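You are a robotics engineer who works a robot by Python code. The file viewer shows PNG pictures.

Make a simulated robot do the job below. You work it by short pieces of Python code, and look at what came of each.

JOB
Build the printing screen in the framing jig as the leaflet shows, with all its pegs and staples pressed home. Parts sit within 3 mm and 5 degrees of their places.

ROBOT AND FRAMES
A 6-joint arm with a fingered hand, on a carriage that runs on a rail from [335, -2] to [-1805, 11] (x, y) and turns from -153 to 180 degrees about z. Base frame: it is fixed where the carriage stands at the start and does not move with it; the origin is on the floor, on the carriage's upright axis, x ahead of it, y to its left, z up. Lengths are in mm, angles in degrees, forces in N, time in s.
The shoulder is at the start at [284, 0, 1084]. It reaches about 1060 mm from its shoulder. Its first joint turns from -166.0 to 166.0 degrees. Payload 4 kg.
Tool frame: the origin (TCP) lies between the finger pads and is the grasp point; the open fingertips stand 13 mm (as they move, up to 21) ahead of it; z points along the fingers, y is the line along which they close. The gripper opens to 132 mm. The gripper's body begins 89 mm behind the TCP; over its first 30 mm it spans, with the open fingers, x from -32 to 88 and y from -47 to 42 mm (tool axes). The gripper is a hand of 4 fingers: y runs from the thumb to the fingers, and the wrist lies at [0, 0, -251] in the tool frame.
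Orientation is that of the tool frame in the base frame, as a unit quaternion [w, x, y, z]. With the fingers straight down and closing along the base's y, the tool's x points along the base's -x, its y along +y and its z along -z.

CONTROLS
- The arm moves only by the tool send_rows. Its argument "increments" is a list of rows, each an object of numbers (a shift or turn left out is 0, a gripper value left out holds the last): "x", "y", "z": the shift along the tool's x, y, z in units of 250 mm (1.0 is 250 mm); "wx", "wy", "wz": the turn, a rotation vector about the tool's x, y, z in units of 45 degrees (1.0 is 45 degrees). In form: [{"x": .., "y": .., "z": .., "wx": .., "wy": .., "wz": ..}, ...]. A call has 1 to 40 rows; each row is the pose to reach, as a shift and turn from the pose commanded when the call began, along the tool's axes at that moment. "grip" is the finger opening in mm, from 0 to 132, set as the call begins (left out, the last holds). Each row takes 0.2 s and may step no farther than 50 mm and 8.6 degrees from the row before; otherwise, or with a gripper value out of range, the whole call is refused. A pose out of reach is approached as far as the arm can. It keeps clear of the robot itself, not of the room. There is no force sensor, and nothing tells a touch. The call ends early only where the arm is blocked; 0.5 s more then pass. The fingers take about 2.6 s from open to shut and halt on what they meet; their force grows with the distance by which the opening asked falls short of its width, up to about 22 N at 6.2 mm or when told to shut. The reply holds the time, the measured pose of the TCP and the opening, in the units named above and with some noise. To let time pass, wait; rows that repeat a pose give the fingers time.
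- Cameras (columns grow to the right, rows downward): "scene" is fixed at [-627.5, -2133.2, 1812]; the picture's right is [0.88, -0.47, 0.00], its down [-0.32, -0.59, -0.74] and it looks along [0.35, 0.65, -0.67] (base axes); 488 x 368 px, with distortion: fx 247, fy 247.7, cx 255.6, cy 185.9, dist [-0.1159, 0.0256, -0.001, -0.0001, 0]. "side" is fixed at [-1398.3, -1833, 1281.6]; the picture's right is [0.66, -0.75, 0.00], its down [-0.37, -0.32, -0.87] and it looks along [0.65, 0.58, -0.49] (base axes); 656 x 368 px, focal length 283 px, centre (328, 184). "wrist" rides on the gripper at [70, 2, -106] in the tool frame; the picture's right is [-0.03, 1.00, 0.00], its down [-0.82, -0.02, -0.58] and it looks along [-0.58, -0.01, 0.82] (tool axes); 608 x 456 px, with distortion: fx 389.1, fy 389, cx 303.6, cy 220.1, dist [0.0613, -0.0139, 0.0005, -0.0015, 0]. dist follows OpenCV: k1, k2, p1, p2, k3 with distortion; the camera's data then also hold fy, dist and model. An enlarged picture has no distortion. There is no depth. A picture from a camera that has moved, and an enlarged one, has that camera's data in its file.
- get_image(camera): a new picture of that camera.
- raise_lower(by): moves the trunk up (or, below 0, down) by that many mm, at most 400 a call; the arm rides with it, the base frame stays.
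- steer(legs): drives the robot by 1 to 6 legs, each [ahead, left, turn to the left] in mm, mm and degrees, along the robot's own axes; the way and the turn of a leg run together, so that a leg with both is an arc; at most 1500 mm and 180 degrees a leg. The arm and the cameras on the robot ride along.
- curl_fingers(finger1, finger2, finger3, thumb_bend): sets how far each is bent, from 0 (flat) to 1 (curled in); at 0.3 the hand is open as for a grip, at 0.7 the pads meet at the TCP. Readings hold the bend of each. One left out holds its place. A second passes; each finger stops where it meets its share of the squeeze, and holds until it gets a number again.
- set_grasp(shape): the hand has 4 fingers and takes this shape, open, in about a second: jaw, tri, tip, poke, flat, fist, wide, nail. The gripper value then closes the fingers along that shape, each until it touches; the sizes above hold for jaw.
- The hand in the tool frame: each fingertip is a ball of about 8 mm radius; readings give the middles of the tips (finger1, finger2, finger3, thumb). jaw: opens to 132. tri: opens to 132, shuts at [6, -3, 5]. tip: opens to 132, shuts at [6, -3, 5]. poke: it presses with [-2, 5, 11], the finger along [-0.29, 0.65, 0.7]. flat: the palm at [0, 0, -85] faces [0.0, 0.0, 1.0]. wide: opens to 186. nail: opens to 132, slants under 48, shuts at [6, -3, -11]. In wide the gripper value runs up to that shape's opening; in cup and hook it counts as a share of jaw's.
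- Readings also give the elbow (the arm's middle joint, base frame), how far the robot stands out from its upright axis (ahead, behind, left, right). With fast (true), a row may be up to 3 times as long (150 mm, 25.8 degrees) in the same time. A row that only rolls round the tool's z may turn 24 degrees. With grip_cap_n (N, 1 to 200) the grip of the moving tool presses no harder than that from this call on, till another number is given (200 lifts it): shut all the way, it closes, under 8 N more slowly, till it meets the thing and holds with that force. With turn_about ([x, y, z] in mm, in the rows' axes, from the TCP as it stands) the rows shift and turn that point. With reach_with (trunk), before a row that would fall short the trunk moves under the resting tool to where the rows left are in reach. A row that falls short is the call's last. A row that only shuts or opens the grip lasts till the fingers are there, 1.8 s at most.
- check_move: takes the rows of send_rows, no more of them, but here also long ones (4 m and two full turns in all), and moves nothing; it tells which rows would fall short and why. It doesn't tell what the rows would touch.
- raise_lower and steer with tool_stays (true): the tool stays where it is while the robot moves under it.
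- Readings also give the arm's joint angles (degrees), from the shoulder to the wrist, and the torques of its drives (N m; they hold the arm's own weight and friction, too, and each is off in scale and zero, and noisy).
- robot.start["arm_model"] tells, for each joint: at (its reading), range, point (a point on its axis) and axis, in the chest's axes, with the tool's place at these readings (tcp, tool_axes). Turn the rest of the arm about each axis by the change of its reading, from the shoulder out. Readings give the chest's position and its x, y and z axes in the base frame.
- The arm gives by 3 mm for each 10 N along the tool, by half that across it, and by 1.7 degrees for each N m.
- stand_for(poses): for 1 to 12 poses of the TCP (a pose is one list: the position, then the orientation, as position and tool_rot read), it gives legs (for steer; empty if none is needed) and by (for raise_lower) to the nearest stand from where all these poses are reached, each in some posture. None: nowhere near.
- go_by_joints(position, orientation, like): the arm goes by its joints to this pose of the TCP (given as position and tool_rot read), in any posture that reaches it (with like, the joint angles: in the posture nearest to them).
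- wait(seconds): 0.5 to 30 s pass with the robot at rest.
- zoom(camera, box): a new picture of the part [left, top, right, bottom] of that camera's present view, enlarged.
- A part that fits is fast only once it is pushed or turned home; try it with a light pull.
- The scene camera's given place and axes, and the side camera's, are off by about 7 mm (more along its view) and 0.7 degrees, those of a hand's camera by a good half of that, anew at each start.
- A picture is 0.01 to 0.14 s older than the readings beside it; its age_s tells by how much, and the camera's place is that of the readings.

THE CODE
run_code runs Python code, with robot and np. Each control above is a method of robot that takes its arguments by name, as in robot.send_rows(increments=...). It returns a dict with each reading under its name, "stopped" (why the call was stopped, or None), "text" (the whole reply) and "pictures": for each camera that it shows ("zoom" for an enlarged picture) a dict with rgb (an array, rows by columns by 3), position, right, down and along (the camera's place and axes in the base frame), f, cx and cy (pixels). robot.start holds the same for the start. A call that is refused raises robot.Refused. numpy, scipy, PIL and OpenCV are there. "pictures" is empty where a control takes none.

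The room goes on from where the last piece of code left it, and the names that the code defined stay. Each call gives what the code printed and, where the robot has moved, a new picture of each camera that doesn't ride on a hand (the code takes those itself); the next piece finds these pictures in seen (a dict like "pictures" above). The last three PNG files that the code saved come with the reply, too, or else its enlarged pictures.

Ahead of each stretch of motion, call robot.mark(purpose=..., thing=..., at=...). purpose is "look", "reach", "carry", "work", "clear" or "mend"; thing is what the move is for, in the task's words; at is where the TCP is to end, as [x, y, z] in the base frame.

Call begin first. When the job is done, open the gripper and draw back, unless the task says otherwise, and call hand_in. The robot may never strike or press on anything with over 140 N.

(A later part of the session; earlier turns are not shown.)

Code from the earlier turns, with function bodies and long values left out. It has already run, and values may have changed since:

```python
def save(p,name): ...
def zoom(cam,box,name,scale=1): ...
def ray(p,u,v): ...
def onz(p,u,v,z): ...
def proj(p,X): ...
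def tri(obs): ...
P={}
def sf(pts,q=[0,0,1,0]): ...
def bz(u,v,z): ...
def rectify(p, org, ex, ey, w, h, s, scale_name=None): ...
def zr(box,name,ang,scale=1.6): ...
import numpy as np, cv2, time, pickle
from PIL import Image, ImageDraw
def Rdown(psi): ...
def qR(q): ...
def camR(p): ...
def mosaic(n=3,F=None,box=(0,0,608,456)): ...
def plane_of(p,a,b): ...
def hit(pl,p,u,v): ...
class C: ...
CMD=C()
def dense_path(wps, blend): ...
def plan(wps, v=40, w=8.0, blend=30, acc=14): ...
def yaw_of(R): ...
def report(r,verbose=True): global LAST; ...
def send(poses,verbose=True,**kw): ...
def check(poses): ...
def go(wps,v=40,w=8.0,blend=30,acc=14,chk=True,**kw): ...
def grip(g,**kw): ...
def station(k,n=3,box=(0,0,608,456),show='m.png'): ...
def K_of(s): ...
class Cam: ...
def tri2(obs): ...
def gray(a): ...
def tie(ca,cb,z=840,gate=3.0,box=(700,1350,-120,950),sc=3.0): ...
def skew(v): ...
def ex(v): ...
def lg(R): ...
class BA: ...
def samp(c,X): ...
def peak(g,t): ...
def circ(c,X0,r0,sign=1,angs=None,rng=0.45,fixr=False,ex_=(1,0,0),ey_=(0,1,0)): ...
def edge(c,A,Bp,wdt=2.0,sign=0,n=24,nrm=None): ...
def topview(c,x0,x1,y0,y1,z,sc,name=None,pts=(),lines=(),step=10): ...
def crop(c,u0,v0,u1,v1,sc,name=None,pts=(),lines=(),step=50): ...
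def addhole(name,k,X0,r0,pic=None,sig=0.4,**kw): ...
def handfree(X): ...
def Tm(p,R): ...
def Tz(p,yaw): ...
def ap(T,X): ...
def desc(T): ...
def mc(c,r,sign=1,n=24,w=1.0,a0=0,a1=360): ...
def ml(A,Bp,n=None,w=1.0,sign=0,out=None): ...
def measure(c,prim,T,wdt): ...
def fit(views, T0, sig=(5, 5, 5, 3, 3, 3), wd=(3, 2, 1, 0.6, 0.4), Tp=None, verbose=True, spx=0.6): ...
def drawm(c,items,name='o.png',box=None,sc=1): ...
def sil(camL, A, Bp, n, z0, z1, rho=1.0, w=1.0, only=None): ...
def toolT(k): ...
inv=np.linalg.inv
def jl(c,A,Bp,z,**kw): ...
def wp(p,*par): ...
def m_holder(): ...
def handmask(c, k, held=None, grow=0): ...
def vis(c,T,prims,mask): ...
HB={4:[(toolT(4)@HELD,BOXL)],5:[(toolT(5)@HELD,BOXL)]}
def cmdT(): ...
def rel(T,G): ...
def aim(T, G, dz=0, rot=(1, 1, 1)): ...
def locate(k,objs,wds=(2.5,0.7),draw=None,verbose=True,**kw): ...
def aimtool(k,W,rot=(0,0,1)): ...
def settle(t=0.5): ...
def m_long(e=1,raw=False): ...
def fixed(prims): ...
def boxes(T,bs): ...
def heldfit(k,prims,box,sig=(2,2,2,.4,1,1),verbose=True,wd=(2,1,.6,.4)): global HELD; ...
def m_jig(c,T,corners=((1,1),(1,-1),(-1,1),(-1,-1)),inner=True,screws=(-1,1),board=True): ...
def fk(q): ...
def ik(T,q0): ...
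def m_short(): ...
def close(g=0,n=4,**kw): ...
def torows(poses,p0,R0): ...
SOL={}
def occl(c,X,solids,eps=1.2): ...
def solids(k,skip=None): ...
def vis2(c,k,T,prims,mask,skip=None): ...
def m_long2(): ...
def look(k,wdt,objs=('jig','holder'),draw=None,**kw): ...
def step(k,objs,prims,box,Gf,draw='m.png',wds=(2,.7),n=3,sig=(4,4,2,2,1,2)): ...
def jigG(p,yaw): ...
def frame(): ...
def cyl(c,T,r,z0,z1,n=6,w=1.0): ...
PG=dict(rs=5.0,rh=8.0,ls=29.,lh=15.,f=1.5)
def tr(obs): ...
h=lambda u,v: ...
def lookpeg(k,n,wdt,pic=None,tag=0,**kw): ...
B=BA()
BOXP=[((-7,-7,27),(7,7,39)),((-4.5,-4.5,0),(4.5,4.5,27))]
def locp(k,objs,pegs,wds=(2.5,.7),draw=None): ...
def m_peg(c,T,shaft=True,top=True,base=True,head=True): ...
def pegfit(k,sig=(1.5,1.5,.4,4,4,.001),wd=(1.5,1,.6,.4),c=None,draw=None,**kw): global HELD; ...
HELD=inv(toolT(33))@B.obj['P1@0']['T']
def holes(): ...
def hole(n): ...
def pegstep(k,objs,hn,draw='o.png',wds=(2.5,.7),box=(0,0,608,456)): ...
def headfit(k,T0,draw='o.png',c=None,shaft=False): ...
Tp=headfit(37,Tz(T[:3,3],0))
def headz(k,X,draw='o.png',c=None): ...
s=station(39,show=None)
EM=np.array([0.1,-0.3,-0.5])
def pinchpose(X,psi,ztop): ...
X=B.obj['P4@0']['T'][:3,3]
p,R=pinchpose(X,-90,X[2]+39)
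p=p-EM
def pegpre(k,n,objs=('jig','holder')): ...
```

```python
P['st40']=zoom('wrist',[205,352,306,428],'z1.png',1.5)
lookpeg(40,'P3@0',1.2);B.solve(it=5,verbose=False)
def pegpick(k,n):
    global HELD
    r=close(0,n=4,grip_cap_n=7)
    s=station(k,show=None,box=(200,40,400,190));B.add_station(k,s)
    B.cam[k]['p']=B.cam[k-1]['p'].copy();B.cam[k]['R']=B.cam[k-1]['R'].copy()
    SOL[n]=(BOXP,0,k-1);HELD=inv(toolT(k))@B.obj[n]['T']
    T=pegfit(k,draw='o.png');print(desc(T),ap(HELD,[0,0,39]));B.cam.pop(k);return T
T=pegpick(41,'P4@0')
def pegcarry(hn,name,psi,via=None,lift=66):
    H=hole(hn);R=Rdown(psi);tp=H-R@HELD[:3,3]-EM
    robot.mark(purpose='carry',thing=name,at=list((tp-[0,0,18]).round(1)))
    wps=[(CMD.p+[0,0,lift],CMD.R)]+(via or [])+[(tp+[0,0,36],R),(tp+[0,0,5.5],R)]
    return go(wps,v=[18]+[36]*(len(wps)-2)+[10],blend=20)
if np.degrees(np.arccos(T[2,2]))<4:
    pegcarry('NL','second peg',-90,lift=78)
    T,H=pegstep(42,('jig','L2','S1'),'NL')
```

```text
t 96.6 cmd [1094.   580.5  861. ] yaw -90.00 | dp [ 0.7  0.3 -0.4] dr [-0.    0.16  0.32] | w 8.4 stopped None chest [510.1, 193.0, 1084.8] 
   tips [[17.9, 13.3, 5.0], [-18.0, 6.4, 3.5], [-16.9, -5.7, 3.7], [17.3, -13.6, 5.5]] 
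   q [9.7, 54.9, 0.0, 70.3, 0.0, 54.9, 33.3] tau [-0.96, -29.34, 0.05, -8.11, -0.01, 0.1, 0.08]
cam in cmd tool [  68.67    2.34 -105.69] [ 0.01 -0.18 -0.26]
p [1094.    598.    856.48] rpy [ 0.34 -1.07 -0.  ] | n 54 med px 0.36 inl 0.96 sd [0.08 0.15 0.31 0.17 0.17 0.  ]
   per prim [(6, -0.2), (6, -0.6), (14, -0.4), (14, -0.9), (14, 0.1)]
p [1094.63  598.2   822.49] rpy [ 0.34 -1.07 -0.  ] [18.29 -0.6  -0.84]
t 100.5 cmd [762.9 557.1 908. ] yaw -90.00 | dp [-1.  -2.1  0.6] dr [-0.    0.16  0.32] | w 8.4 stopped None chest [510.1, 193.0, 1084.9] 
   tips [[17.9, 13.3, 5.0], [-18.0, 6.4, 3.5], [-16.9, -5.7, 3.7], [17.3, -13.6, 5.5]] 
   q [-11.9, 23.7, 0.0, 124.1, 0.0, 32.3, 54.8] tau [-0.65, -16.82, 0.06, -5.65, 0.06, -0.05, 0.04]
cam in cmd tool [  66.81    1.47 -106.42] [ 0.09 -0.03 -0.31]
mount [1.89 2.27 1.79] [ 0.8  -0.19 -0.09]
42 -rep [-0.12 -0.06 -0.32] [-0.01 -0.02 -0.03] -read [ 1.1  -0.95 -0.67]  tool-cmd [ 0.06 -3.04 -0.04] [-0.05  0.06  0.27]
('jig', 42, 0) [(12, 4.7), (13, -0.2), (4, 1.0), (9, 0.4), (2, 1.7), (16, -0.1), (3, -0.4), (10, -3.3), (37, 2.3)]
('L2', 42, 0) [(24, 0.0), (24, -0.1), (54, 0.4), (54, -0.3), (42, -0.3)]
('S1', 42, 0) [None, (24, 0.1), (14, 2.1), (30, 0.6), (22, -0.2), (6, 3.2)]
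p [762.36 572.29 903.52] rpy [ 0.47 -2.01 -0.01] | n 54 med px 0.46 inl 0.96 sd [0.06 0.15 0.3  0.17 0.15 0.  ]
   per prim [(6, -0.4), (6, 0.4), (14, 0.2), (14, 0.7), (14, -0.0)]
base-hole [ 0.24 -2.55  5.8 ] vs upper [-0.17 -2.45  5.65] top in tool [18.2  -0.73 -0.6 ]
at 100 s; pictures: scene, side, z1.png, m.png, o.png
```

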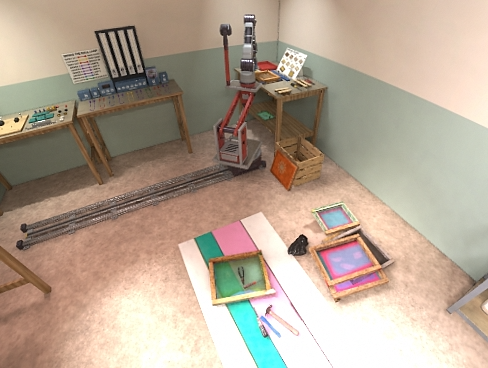

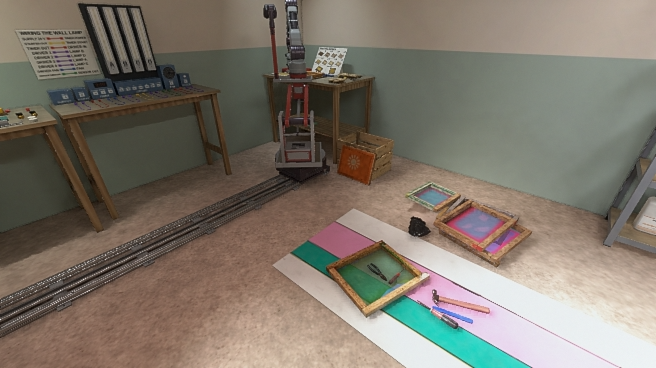

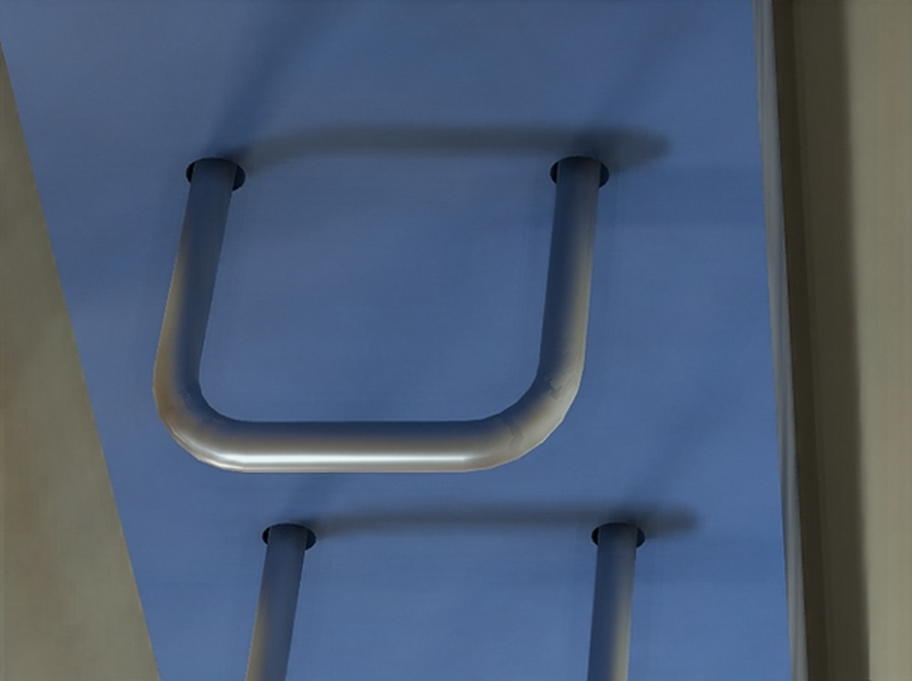

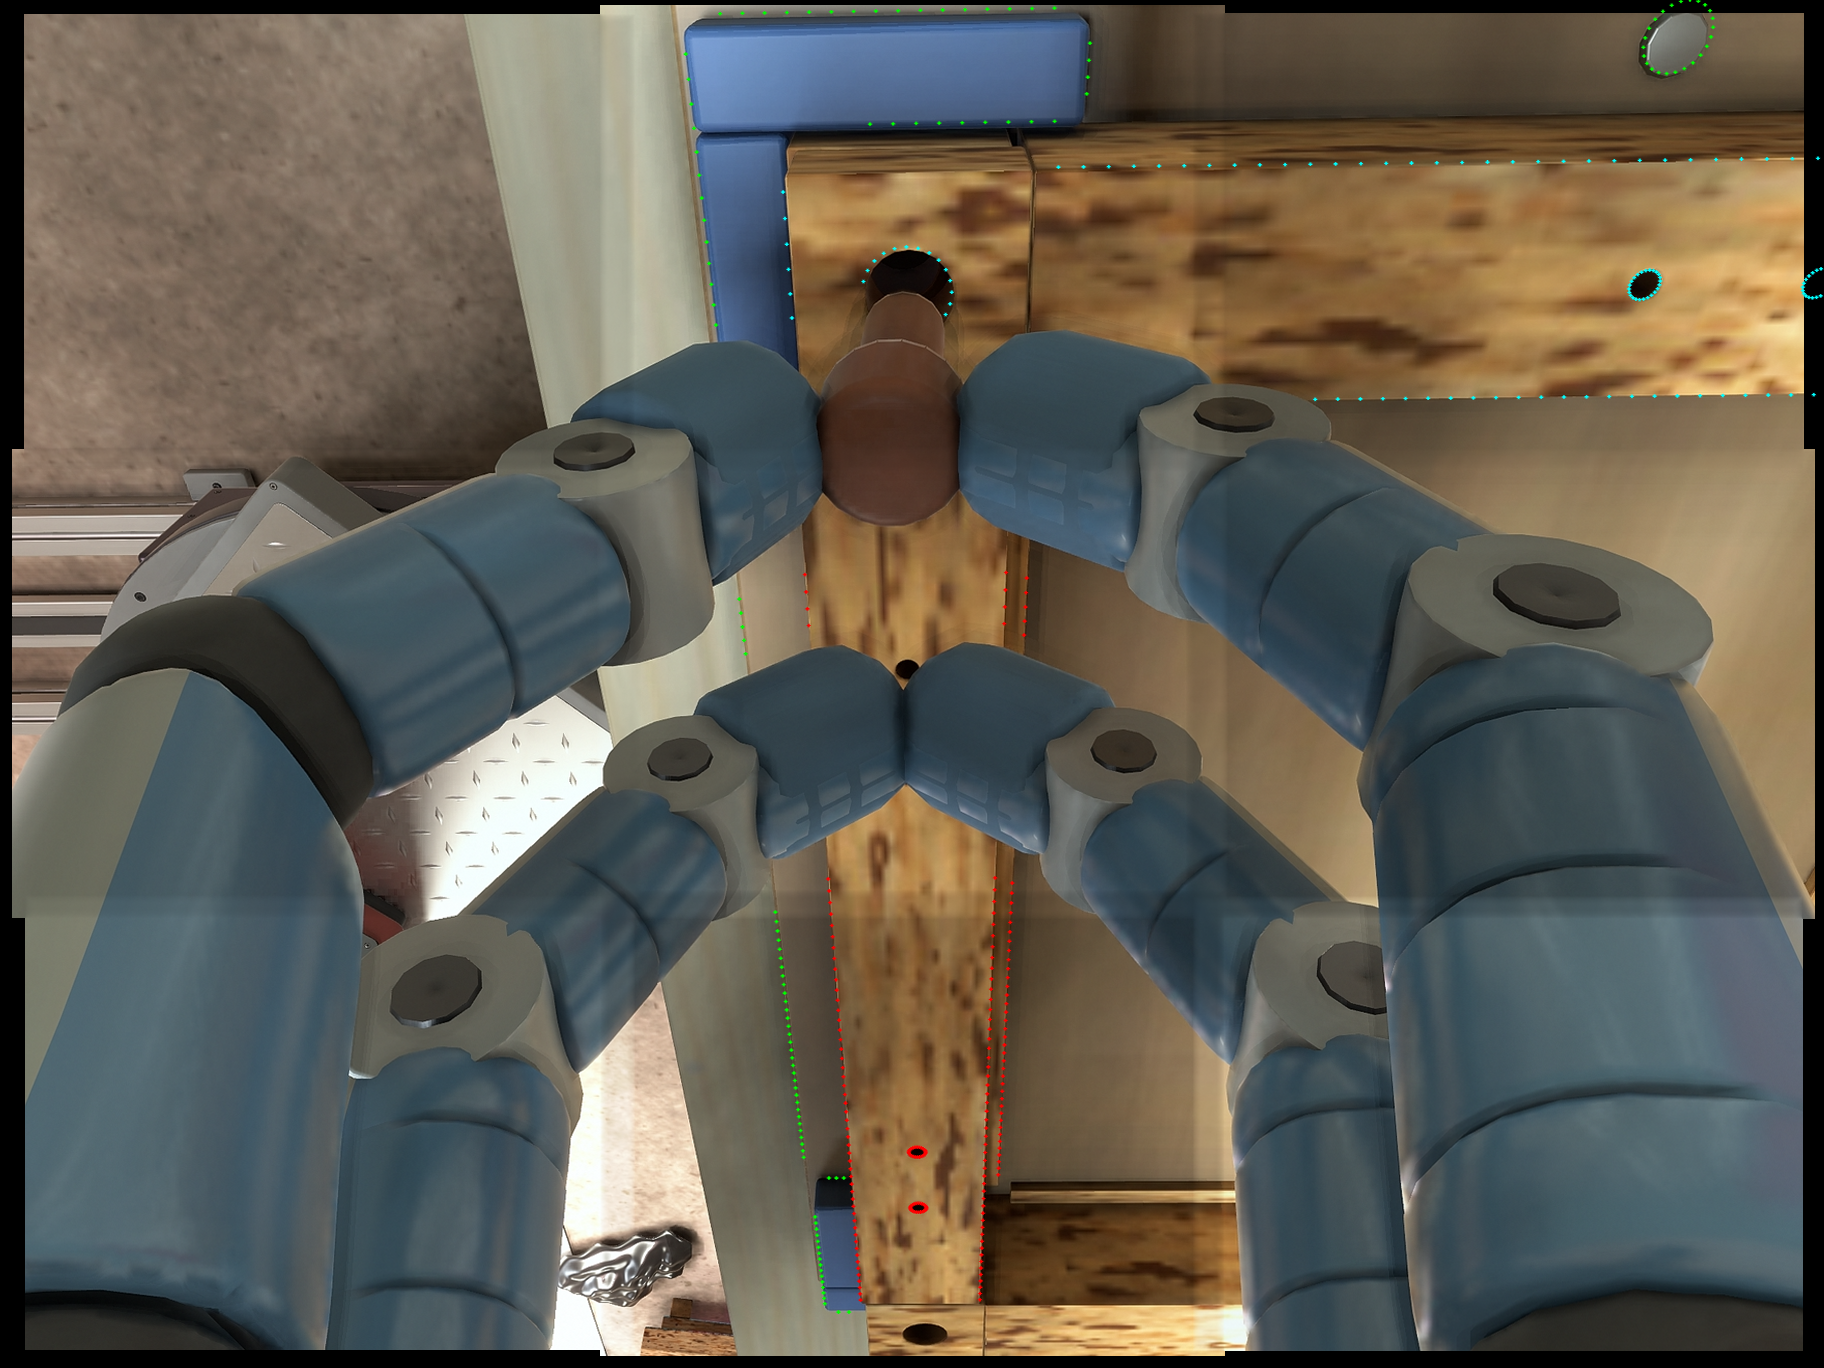

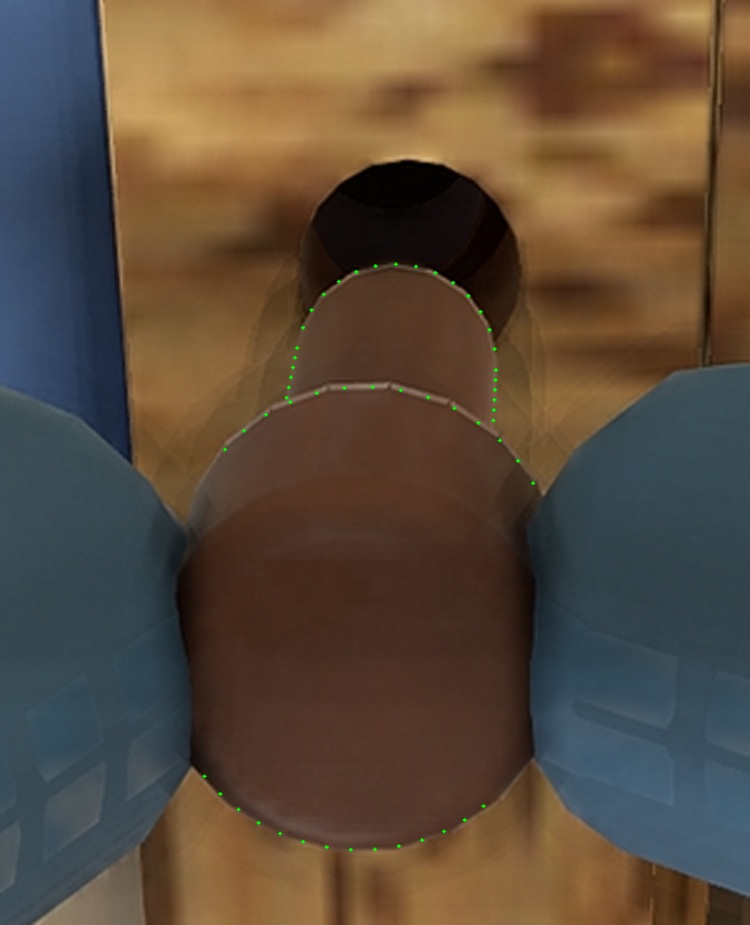

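```python
def holefit(k,X0,c=None,draw=None,r=5.72):
    c=c or B.C(k);T0=Tz([X0[0],X0[1],B.levz['bartop']+12],0);mk=handmask(c,k,None,grow=-3)
    Tp_=toolT(k)@HELD;sol=[(Tp_,((-5.4,-5.4,0),(5.4,5.4,27))),(Tp_,((-8,-8,27),(8,8,39)))]
    q=mc((0,0,0),r,n=48);ok=~occl(c,ap(T0,q['X']),sol,eps=0)
    q=dict(q,X=q['X'][ok],t=q['t'][ok],out=q['out'][ok])
    T=fit([(c,vis(c,T0,[q],mk))],T0,sig=(3,3,.01,.01,.01,.001),wd=(2,1.2,.6,.4),verbose=2)
    if draw:
        u=c.proj(X0)[0].astype(int);drawm(c,[(T,[q])],draw,box=(max(0,u[0]-150),max(0,u[1]-120),u[0]+150,u[1]+120),sc=2.5)
    return T[:3,3]
Hh=holefit(42,holes()['NL'][0],draw='o.png');d=Hh-T[:3,3];print(d,holes()['NL'][1]-holes()['NL'][0])
robot.mark(purpose='work',thing='second peg',at=list((CMD.p+[d[0],d[1],-24]).round(1)))
sh=np.array([d[0]-0.1,d[1]*0.85,0])
r=go([(CMD.p+sh+[0,0,-1.8],CMD.R),(CMD.p+sh+[0,0,d[2]-5],CMD.R)],v=[1.5,2.5],blend=0.7)
def peek(name='m.png',box=(228,60,380,174)):
    p=robot.zoom(camera='wrist',box=list(box))['pictures']['zoom'];Image.fromarray(p['rgb']).save(name);return p
peek();
```

```text
p [764.12 574.57 863.79] rpy [-0. -0. -0.] | n 25 med px 0.17 inl 0.96 sd [0.05 0.04 0.01 0.01 0.01 0.  ]
   per prim [(25, 0.0)]
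[ 0.57  2.01 -5.76] [-0.9   0.23 -0.34]
t 102.0 cmd [763.4 558.8 897.2] yaw -90.00 | dp [ 0.6 -0.3 -0.8] dr [-0.    0.16  0.32] | w 8.4 stopped None chest [510.0, 192.9, 1084.9] 
   tips [[17.9, 13.3, 5.0], [-18.0, 6.4, 3.5], [-16.9, -5.7, 3.7], [17.3, -13.6, 5.5]] 
   q [-12.1, 25.4, 0.0, 123.8, 0.1, 30.9, 55.0] tau [-1.19, -17.01, 0.07, -5.52, -0.01, -0.03, 0.12]
at 102 s; pictures: scene, side, o.png, m.png
```

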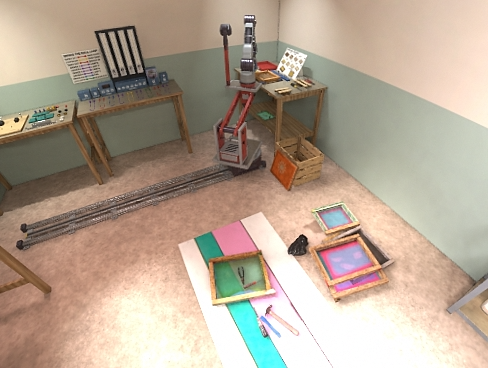

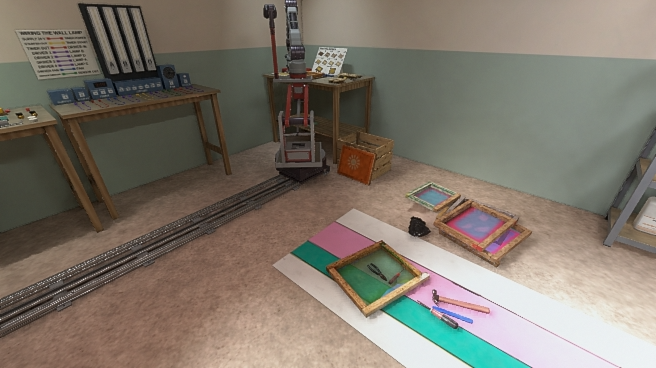

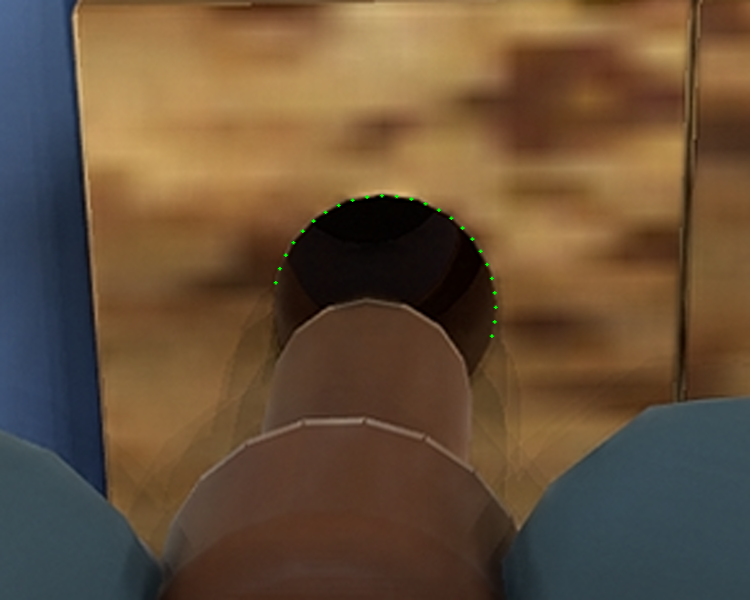

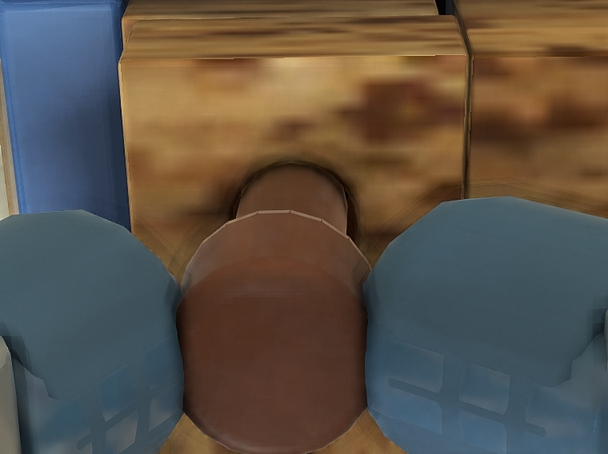

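```python
def pegpush(k,objs,hn,dxy=(0,0),dz=-17.5):
    r=go([(CMD.p+[dxy[0],dxy[1],dz],CMD.R)],v=3.5,grip=0,grip_cap_n=14)
    zt_=r['position'][2];p0=CMD.p.copy();R0=CMD.R.copy();u=max(0,zt_-p0[2]);top=902.5-p0[2]
    r=send([(p0+[0,0,dz],R0) for dz in (u*.6,u,u+1,u+4,(u+top)/2+2,top-3,top)],grip=26)
    s=station(k,show=None);B.add_station(k,s)
    Hn=hole(hn);HB[k]=boxes(Tz(Hn-[0,0,18.5],0),BOXP)
    locate(k,objs,draw=None,verbose=False)
    Tp=headfit(k,Tz(hole(hn)-[0,0,18.5],0));e=ap(inv(toolT(k))@Tp,[0,0,39]);print('depth',Tp[:3,3]-hole(hn),'top in tool',e);return Tp,e
Tp,e=pegpush(43,('L2','S1'),'NL',(-0.2,-0.3))
```

```text
t 103.5 cmd [763.2 558.5 879.7] yaw -90.00 | dp [0.3 1.6 3.8] dr [0.16 0.16 0.32] | w 8.2 stopped None chest [509.9, 192.8, 1085.0] 
   tips [[18.4, 12.5, 4.1], [-18.1, 4.4, 3.3], [-18.0, -4.4, 3.7], [18.0, -11.7, 5.3]] 
   q [-12.1, 27.0, 0.0, 124.1, 0.5, 28.8, 54.7] tau [-0.54, -14.37, 0.13, -3.52, -0.01, -0.31, 0.04]
t 105.2 cmd [763.2 558.5 902.5] yaw -90.00 | dp [0.3 0.4 0.9] dr [-0.08  0.08  0.32] | w 27.5 stopped None chest [510.1, 192.9, 1084.9] 
   tips [[17.3, 21.1, 4.2], [-18.0, 21.4, 5.5], [-17.3, -20.6, 4.9], [18.2, -20.8, 4.9]] 
   q [-12.1, 24.6, 0.0, 123.8, 0.1, 31.7, 55.0] tau [-0.71, -17.47, 0.12, -6.14, 0.09, 0.16, 0.04]
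cam in cmd tool [  69.11    1.79 -107.2 ] [ 0.18 -0.05 -0.32]
p [763.22 575.2  880.05] rpy [0.09 0.04 0.  ] | n 40 med px 0.40 inl 0.85 sd [0.05 0.17 0.46 0.46 0.43 0.  ]
   per prim [(6, 0.0), (6, -0.6), (14, -0.4), (14, -0.0)]
depth [ -0.27   0.33 -17.64] top in tool [17.8   0.18 17.87]
at 105 s; pictures: scene, side, o.png
```

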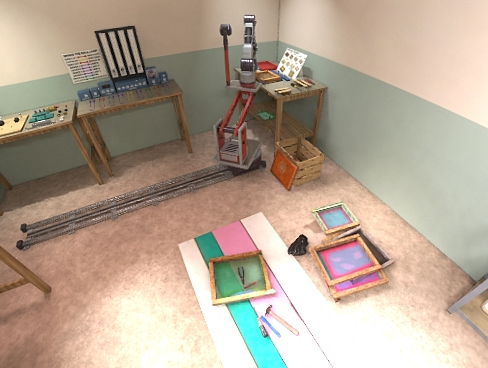

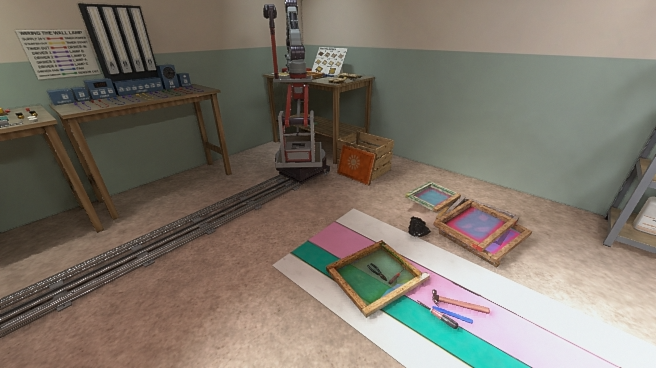

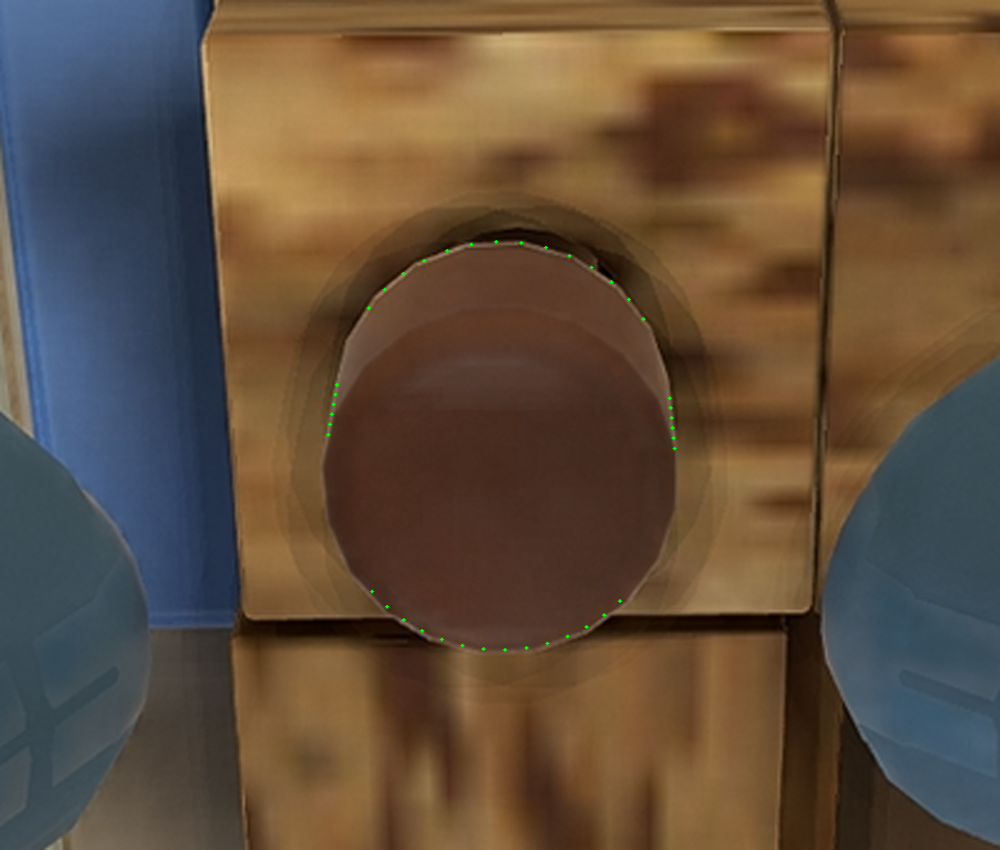

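```python
def pegpress(k,objs,e,Tp,zc):
    r=grip(0,grip_cap_n=200,verbose=False)
    d=CMD.R@np.array([e[0]-18,e[1]+0.3,0])
    r=go([([CMD.p[0]+d[0],CMD.p[1]+d[1],zc],CMD.R)],v=4)
    s=station(k,show=None);B.add_station(k,s)
    HB[k]=boxes(Tz([Tp[0,3],Tp[1,3],837],0),BOXP)
    locate(k,objs,draw=None,verbose=False)
    print('tool',toolT(k)[:3,3]);headz(k,Tp[:3,3])
pegpress(44,('L2','S1'),e,Tp,875)
B.obj['P2']=dict(T=Tz([Tp[0,3],Tp[1,3],B.levz['bartop']+12-27.1],0),yaw0=True,sl=0.3);SOL['P2']=(BOXP,45,1e9)
```

```text
t 108.6 cmd [763.7 558.3 875. ] yaw -90.00 | dp [-0.8 -1.2 11.5] dr [0.73 0.08 0.4 ] | w 0.4 stopped None chest [510.2, 191.8, 1085.5] 
   tips [[18.1, 5.3, 3.1], [-18.1, 4.8, 5.5], [-18.1, -4.9, 5.3], [18.3, -4.5, 2.3]] 
   q [-11.8, 26.5, 0.0, 124.5, 1.0, 28.5, 54.0] tau [-2.03, -5.72, 0.01, -1.4, 0.07, -0.76, 0.08]
cam in cmd tool [  67.81    0.91 -117.8 ] [-0.01  0.68 -0.27]
tool [763.36 557.7  886.02]
gap under head [np.float64(1.46), np.float64(2.38), np.float64(2.52), np.float64(4.0), np.float64(8.06)]
at 109 s; pictures: scene, side, o.png
```

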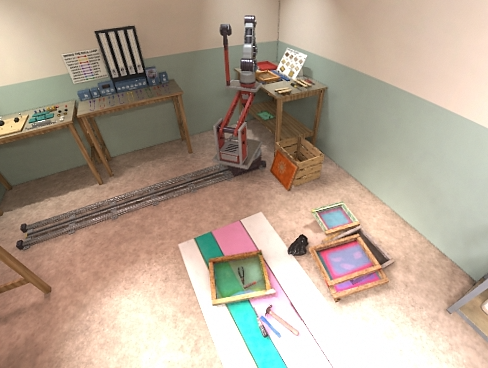

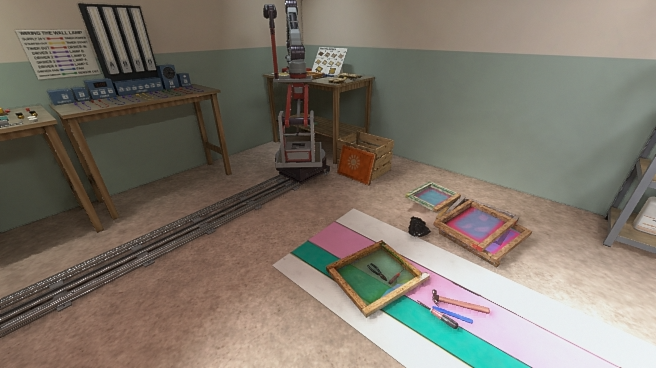

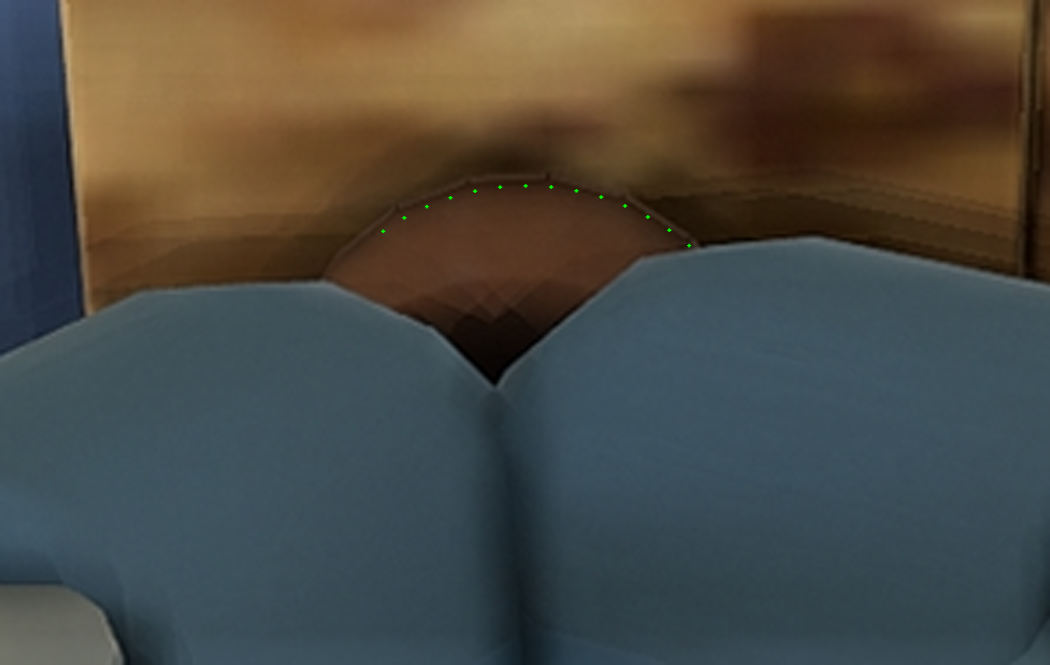

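```python
EM=np.array([0.1,-0.6,-0.4])
X=B.obj['P3@0']['T'][:3,3];p,R=pinchpose(X,-90,X[2]+39);p=p-EM
robot.mark(purpose='clear',thing='second peg',at=list((CMD.p+[0,0,18]).round(1)))
r=go([(CMD.p+[0,0,18],CMD.R)],v=12,verbose=False)
robot.mark(purpose='reach',thing='third peg',at=list(p.round(1)))
r=go([(CMD.p+[15,0,35],CMD.R),(p+[0,0,62],R),(p,R)],v=[20,40,12],blend=25,grip=32)
e=pegpre(45,'P3@0')
```

```text
t 113.1 cmd [1099.2  499.5  860.8] yaw -90.00 | dp [-0.2  3.   0.7] dr [-0.08  0.08  0.32] | w 30.5 stopped None chest [511.0, 193.3, 1084.6] 
   tips [[17.4, 24.1, 4.1], [-18.5, 24.1, 4.9], [-17.9, -24.4, 4.6], [17.6, -23.5, 5.9]] 
   q [15.6, 50.3, 0.0, 79.9, -0.1, 50.0, 27.4] tau [-1.08, -27.99, 0.09, -8.07, 0.01, 0.09, 0.09]
cam in cmd tool [  72.63    2.47 -106.9 ] [ 0.09 -0.16 -0.27]
45 -rep [-0.63 -0.92 -0.41] [0.01 0.01 0.02] -read [ 0.74 -1.3  -0.23]  tool-cmd [0.52 1.72 0.47] [-0.15  0.1   0.3 ]
('jig', 45, 0) []
('holder', 45, 0) [(24, -0.9), (88, -0.0), (58, 0.0)]
('P3@0', 45, 0) [(6, -0.4), (6, -0.3), (5, -0.2), (6, -0.1), (14, -0.2), (14, -0.0), (13, 0.2)]
head top in tool [15.8  -0.31  0.5 ]
at 113 s; pictures: scene, side, m.png
```

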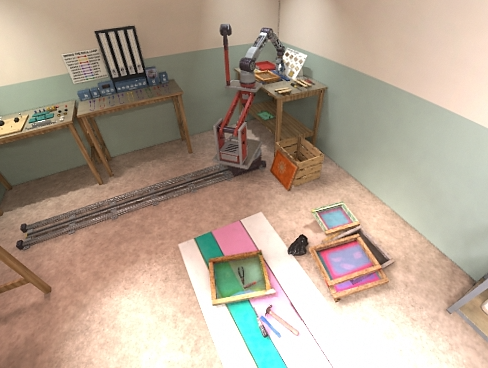

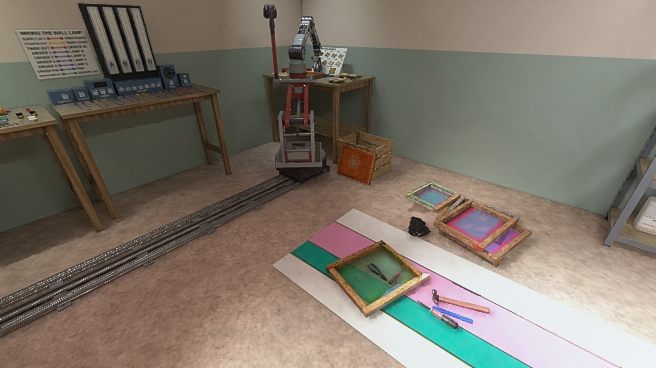

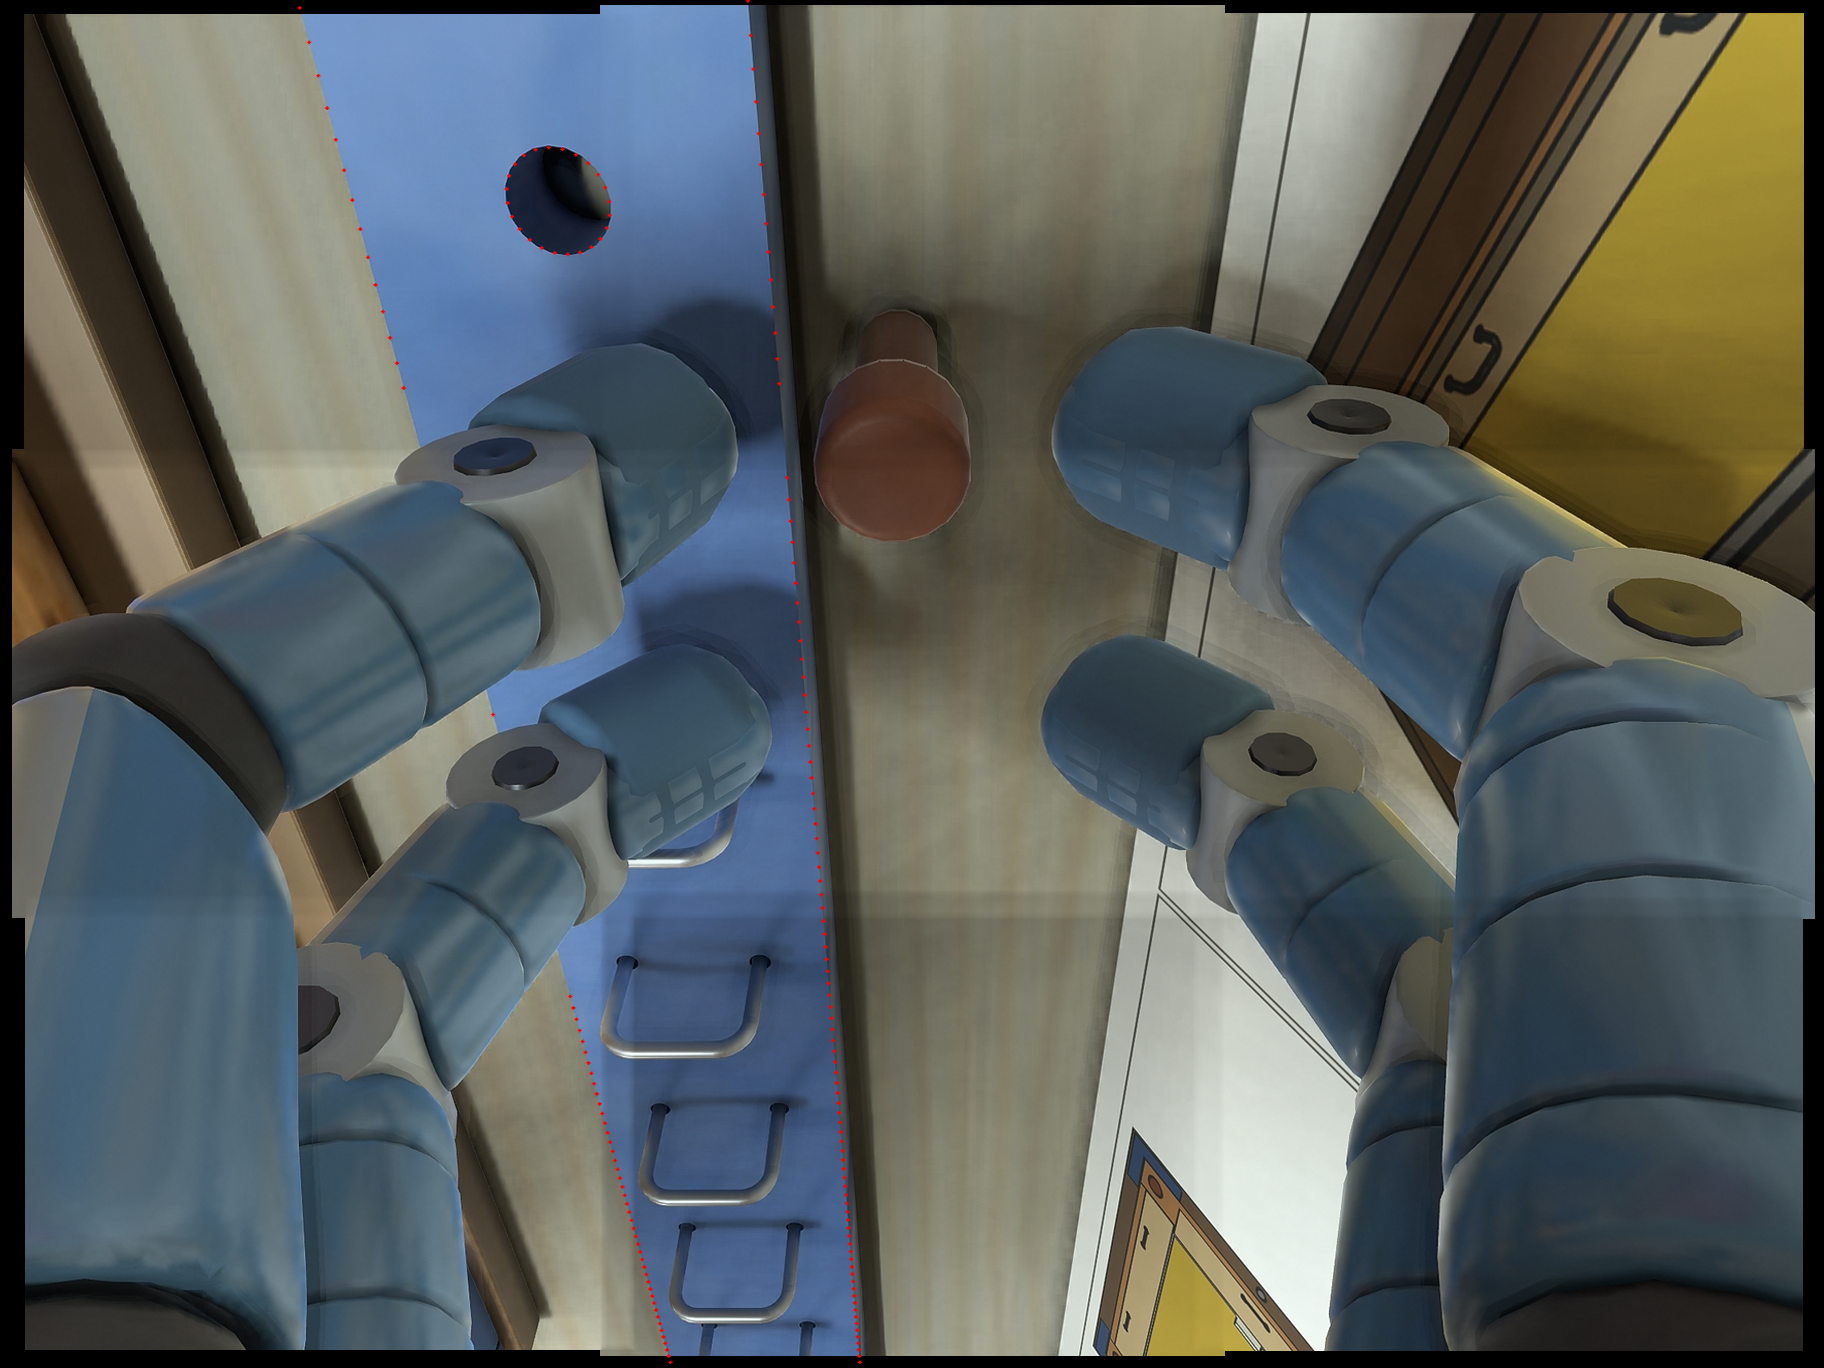

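```python
import inspect
robot.mark(purpose='reach',thing='third peg',at=[1099,497.7,860.1])
r=go([(CMD.p+[-0.2,-1.8,-0.7],CMD.R)],v=3)
e=pegpre(46,'P3@0')
```

```text
t 113.6 cmd [1099.   497.7  860.1] yaw -90.00 | dp [-0.   1.9  1.4] dr [-0.08  0.08  0.32] | w 30.5 stopped None chest [511.0, 193.2, 1084.6] 
   tips [[17.4, 24.1, 4.1], [-18.5, 24.1, 4.9], [-17.9, -24.4, 4.6], [17.6, -23.5, 5.9]] 
   q [15.8, 50.2, 0.0, 80.2, 0.0, 49.7, 27.2] tau [-0.68, -28.28, 0.05, -7.44, 0.07, -0.01, 0.02]
cam in cmd tool [  70.13    1.27 -106.2 ] [ 0.14 -0.16 -0.33]
46 -rep [0.55 0.94 0.03] [ 0.02 -0.01 -0.03] -read [ 0.49 -0.83 -1.2 ]  tool-cmd [0.47 1.1  0.21] [-0.14  0.12  0.3 ]
('jig', 46, 0) []
('holder', 46, 0) [(24, -0.9), (88, -0.0), (57, -0.0)]
('P3@0', 46, 0) [(6, -0.1), (6, -0.3), (6, -0.4), (6, 0.0), (14, -0.3), (14, 0.0), (13, 0.2)]
head top in tool [18.19 -0.09 -0.48]
at 114 s; pictures: scene, side, m.png
```

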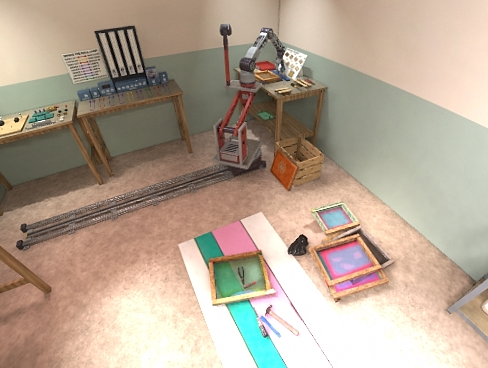

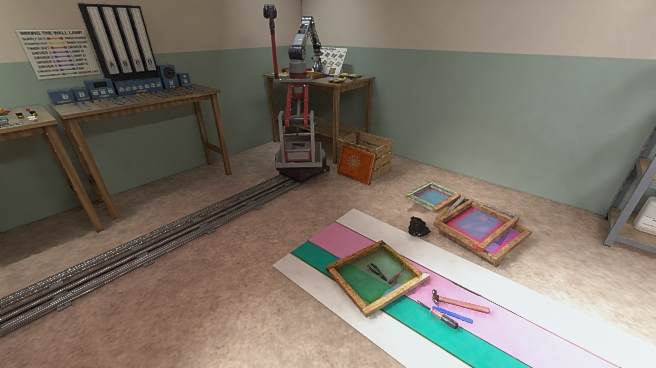

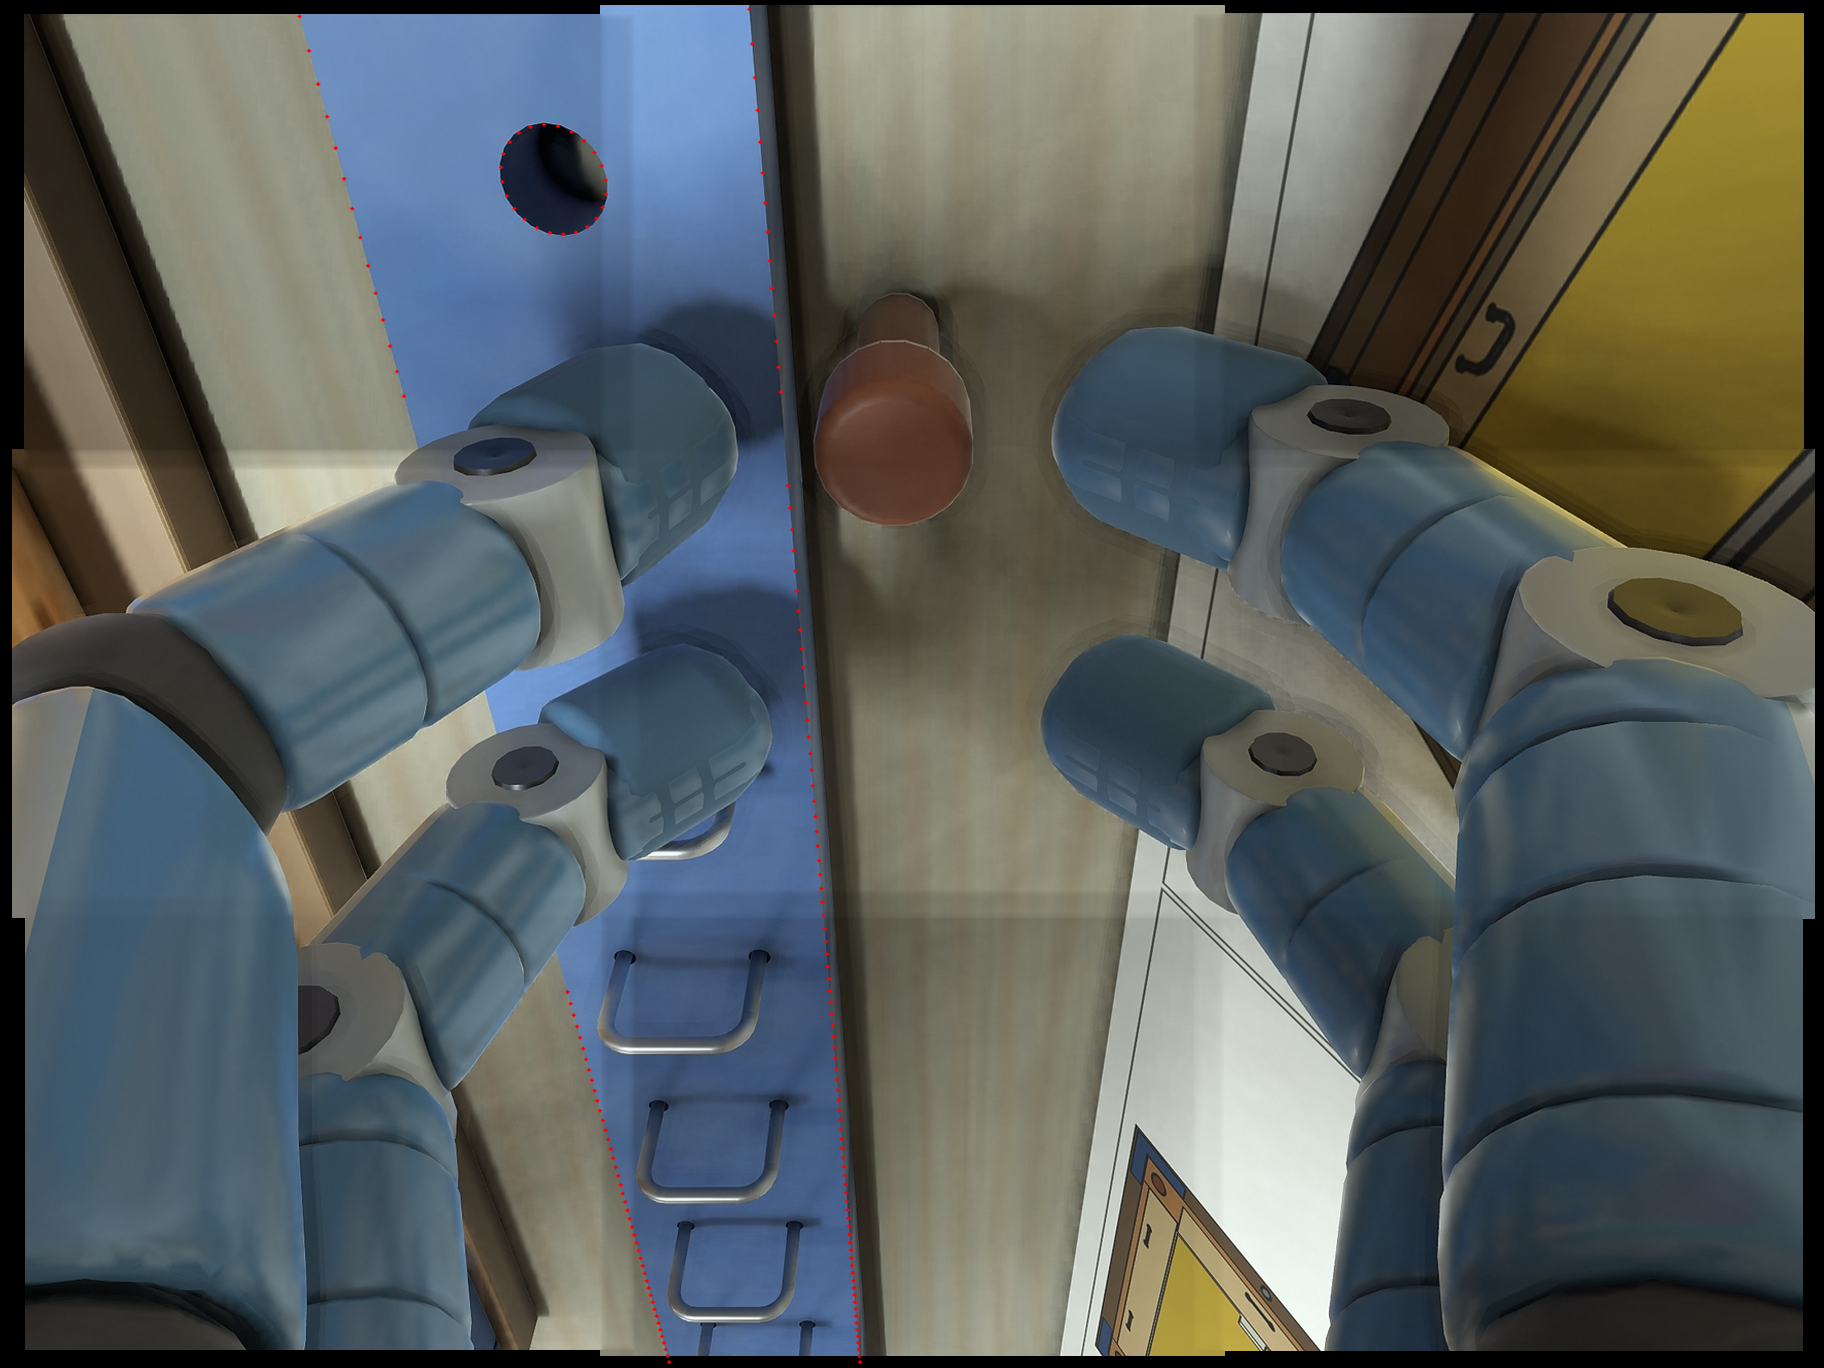

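```python
T=pegpick(47,'P3@0')
```

```text
t 115.5 cmd [1099.   497.7  860.1] yaw -90.00 | dp [0.2 2.  1.5] dr [-0.08  0.08  0.32] | w 5.9 stopped None chest [511.0, 193.2, 1084.6] 
   tips [[18.1, 15.2, 5.4], [-18.5, 5.3, 4.5], [-17.0, -8.0, 4.7], [18.4, -11.0, 4.4]] 
   q [15.8, 50.2, 0.0, 80.2, -0.1, 49.7, 27.2] tau [-0.83, -28.1, 0.03, -7.66, -0.02, 0.07, 0.05]
cam in cmd tool [  70.23    1.37 -106.3 ] [ 0.11 -0.16 -0.33]
p [1101.14  516.49  856.03] rpy [0.36 2.45 0.01] | n 54 med px 0.23 inl 0.98 sd [0.06 0.12 0.27 0.15 0.14 0.  ]
   per prim [(6, -0.2), (6, -0.7), (14, -0.2), (14, -0.1), (14, 0.0)]
p [1099.69  516.7   822.06] rpy [0.36 2.45 0.01] [17.67  1.95 -0.77]
at 116 s; pictures: scene, side, o.png
```

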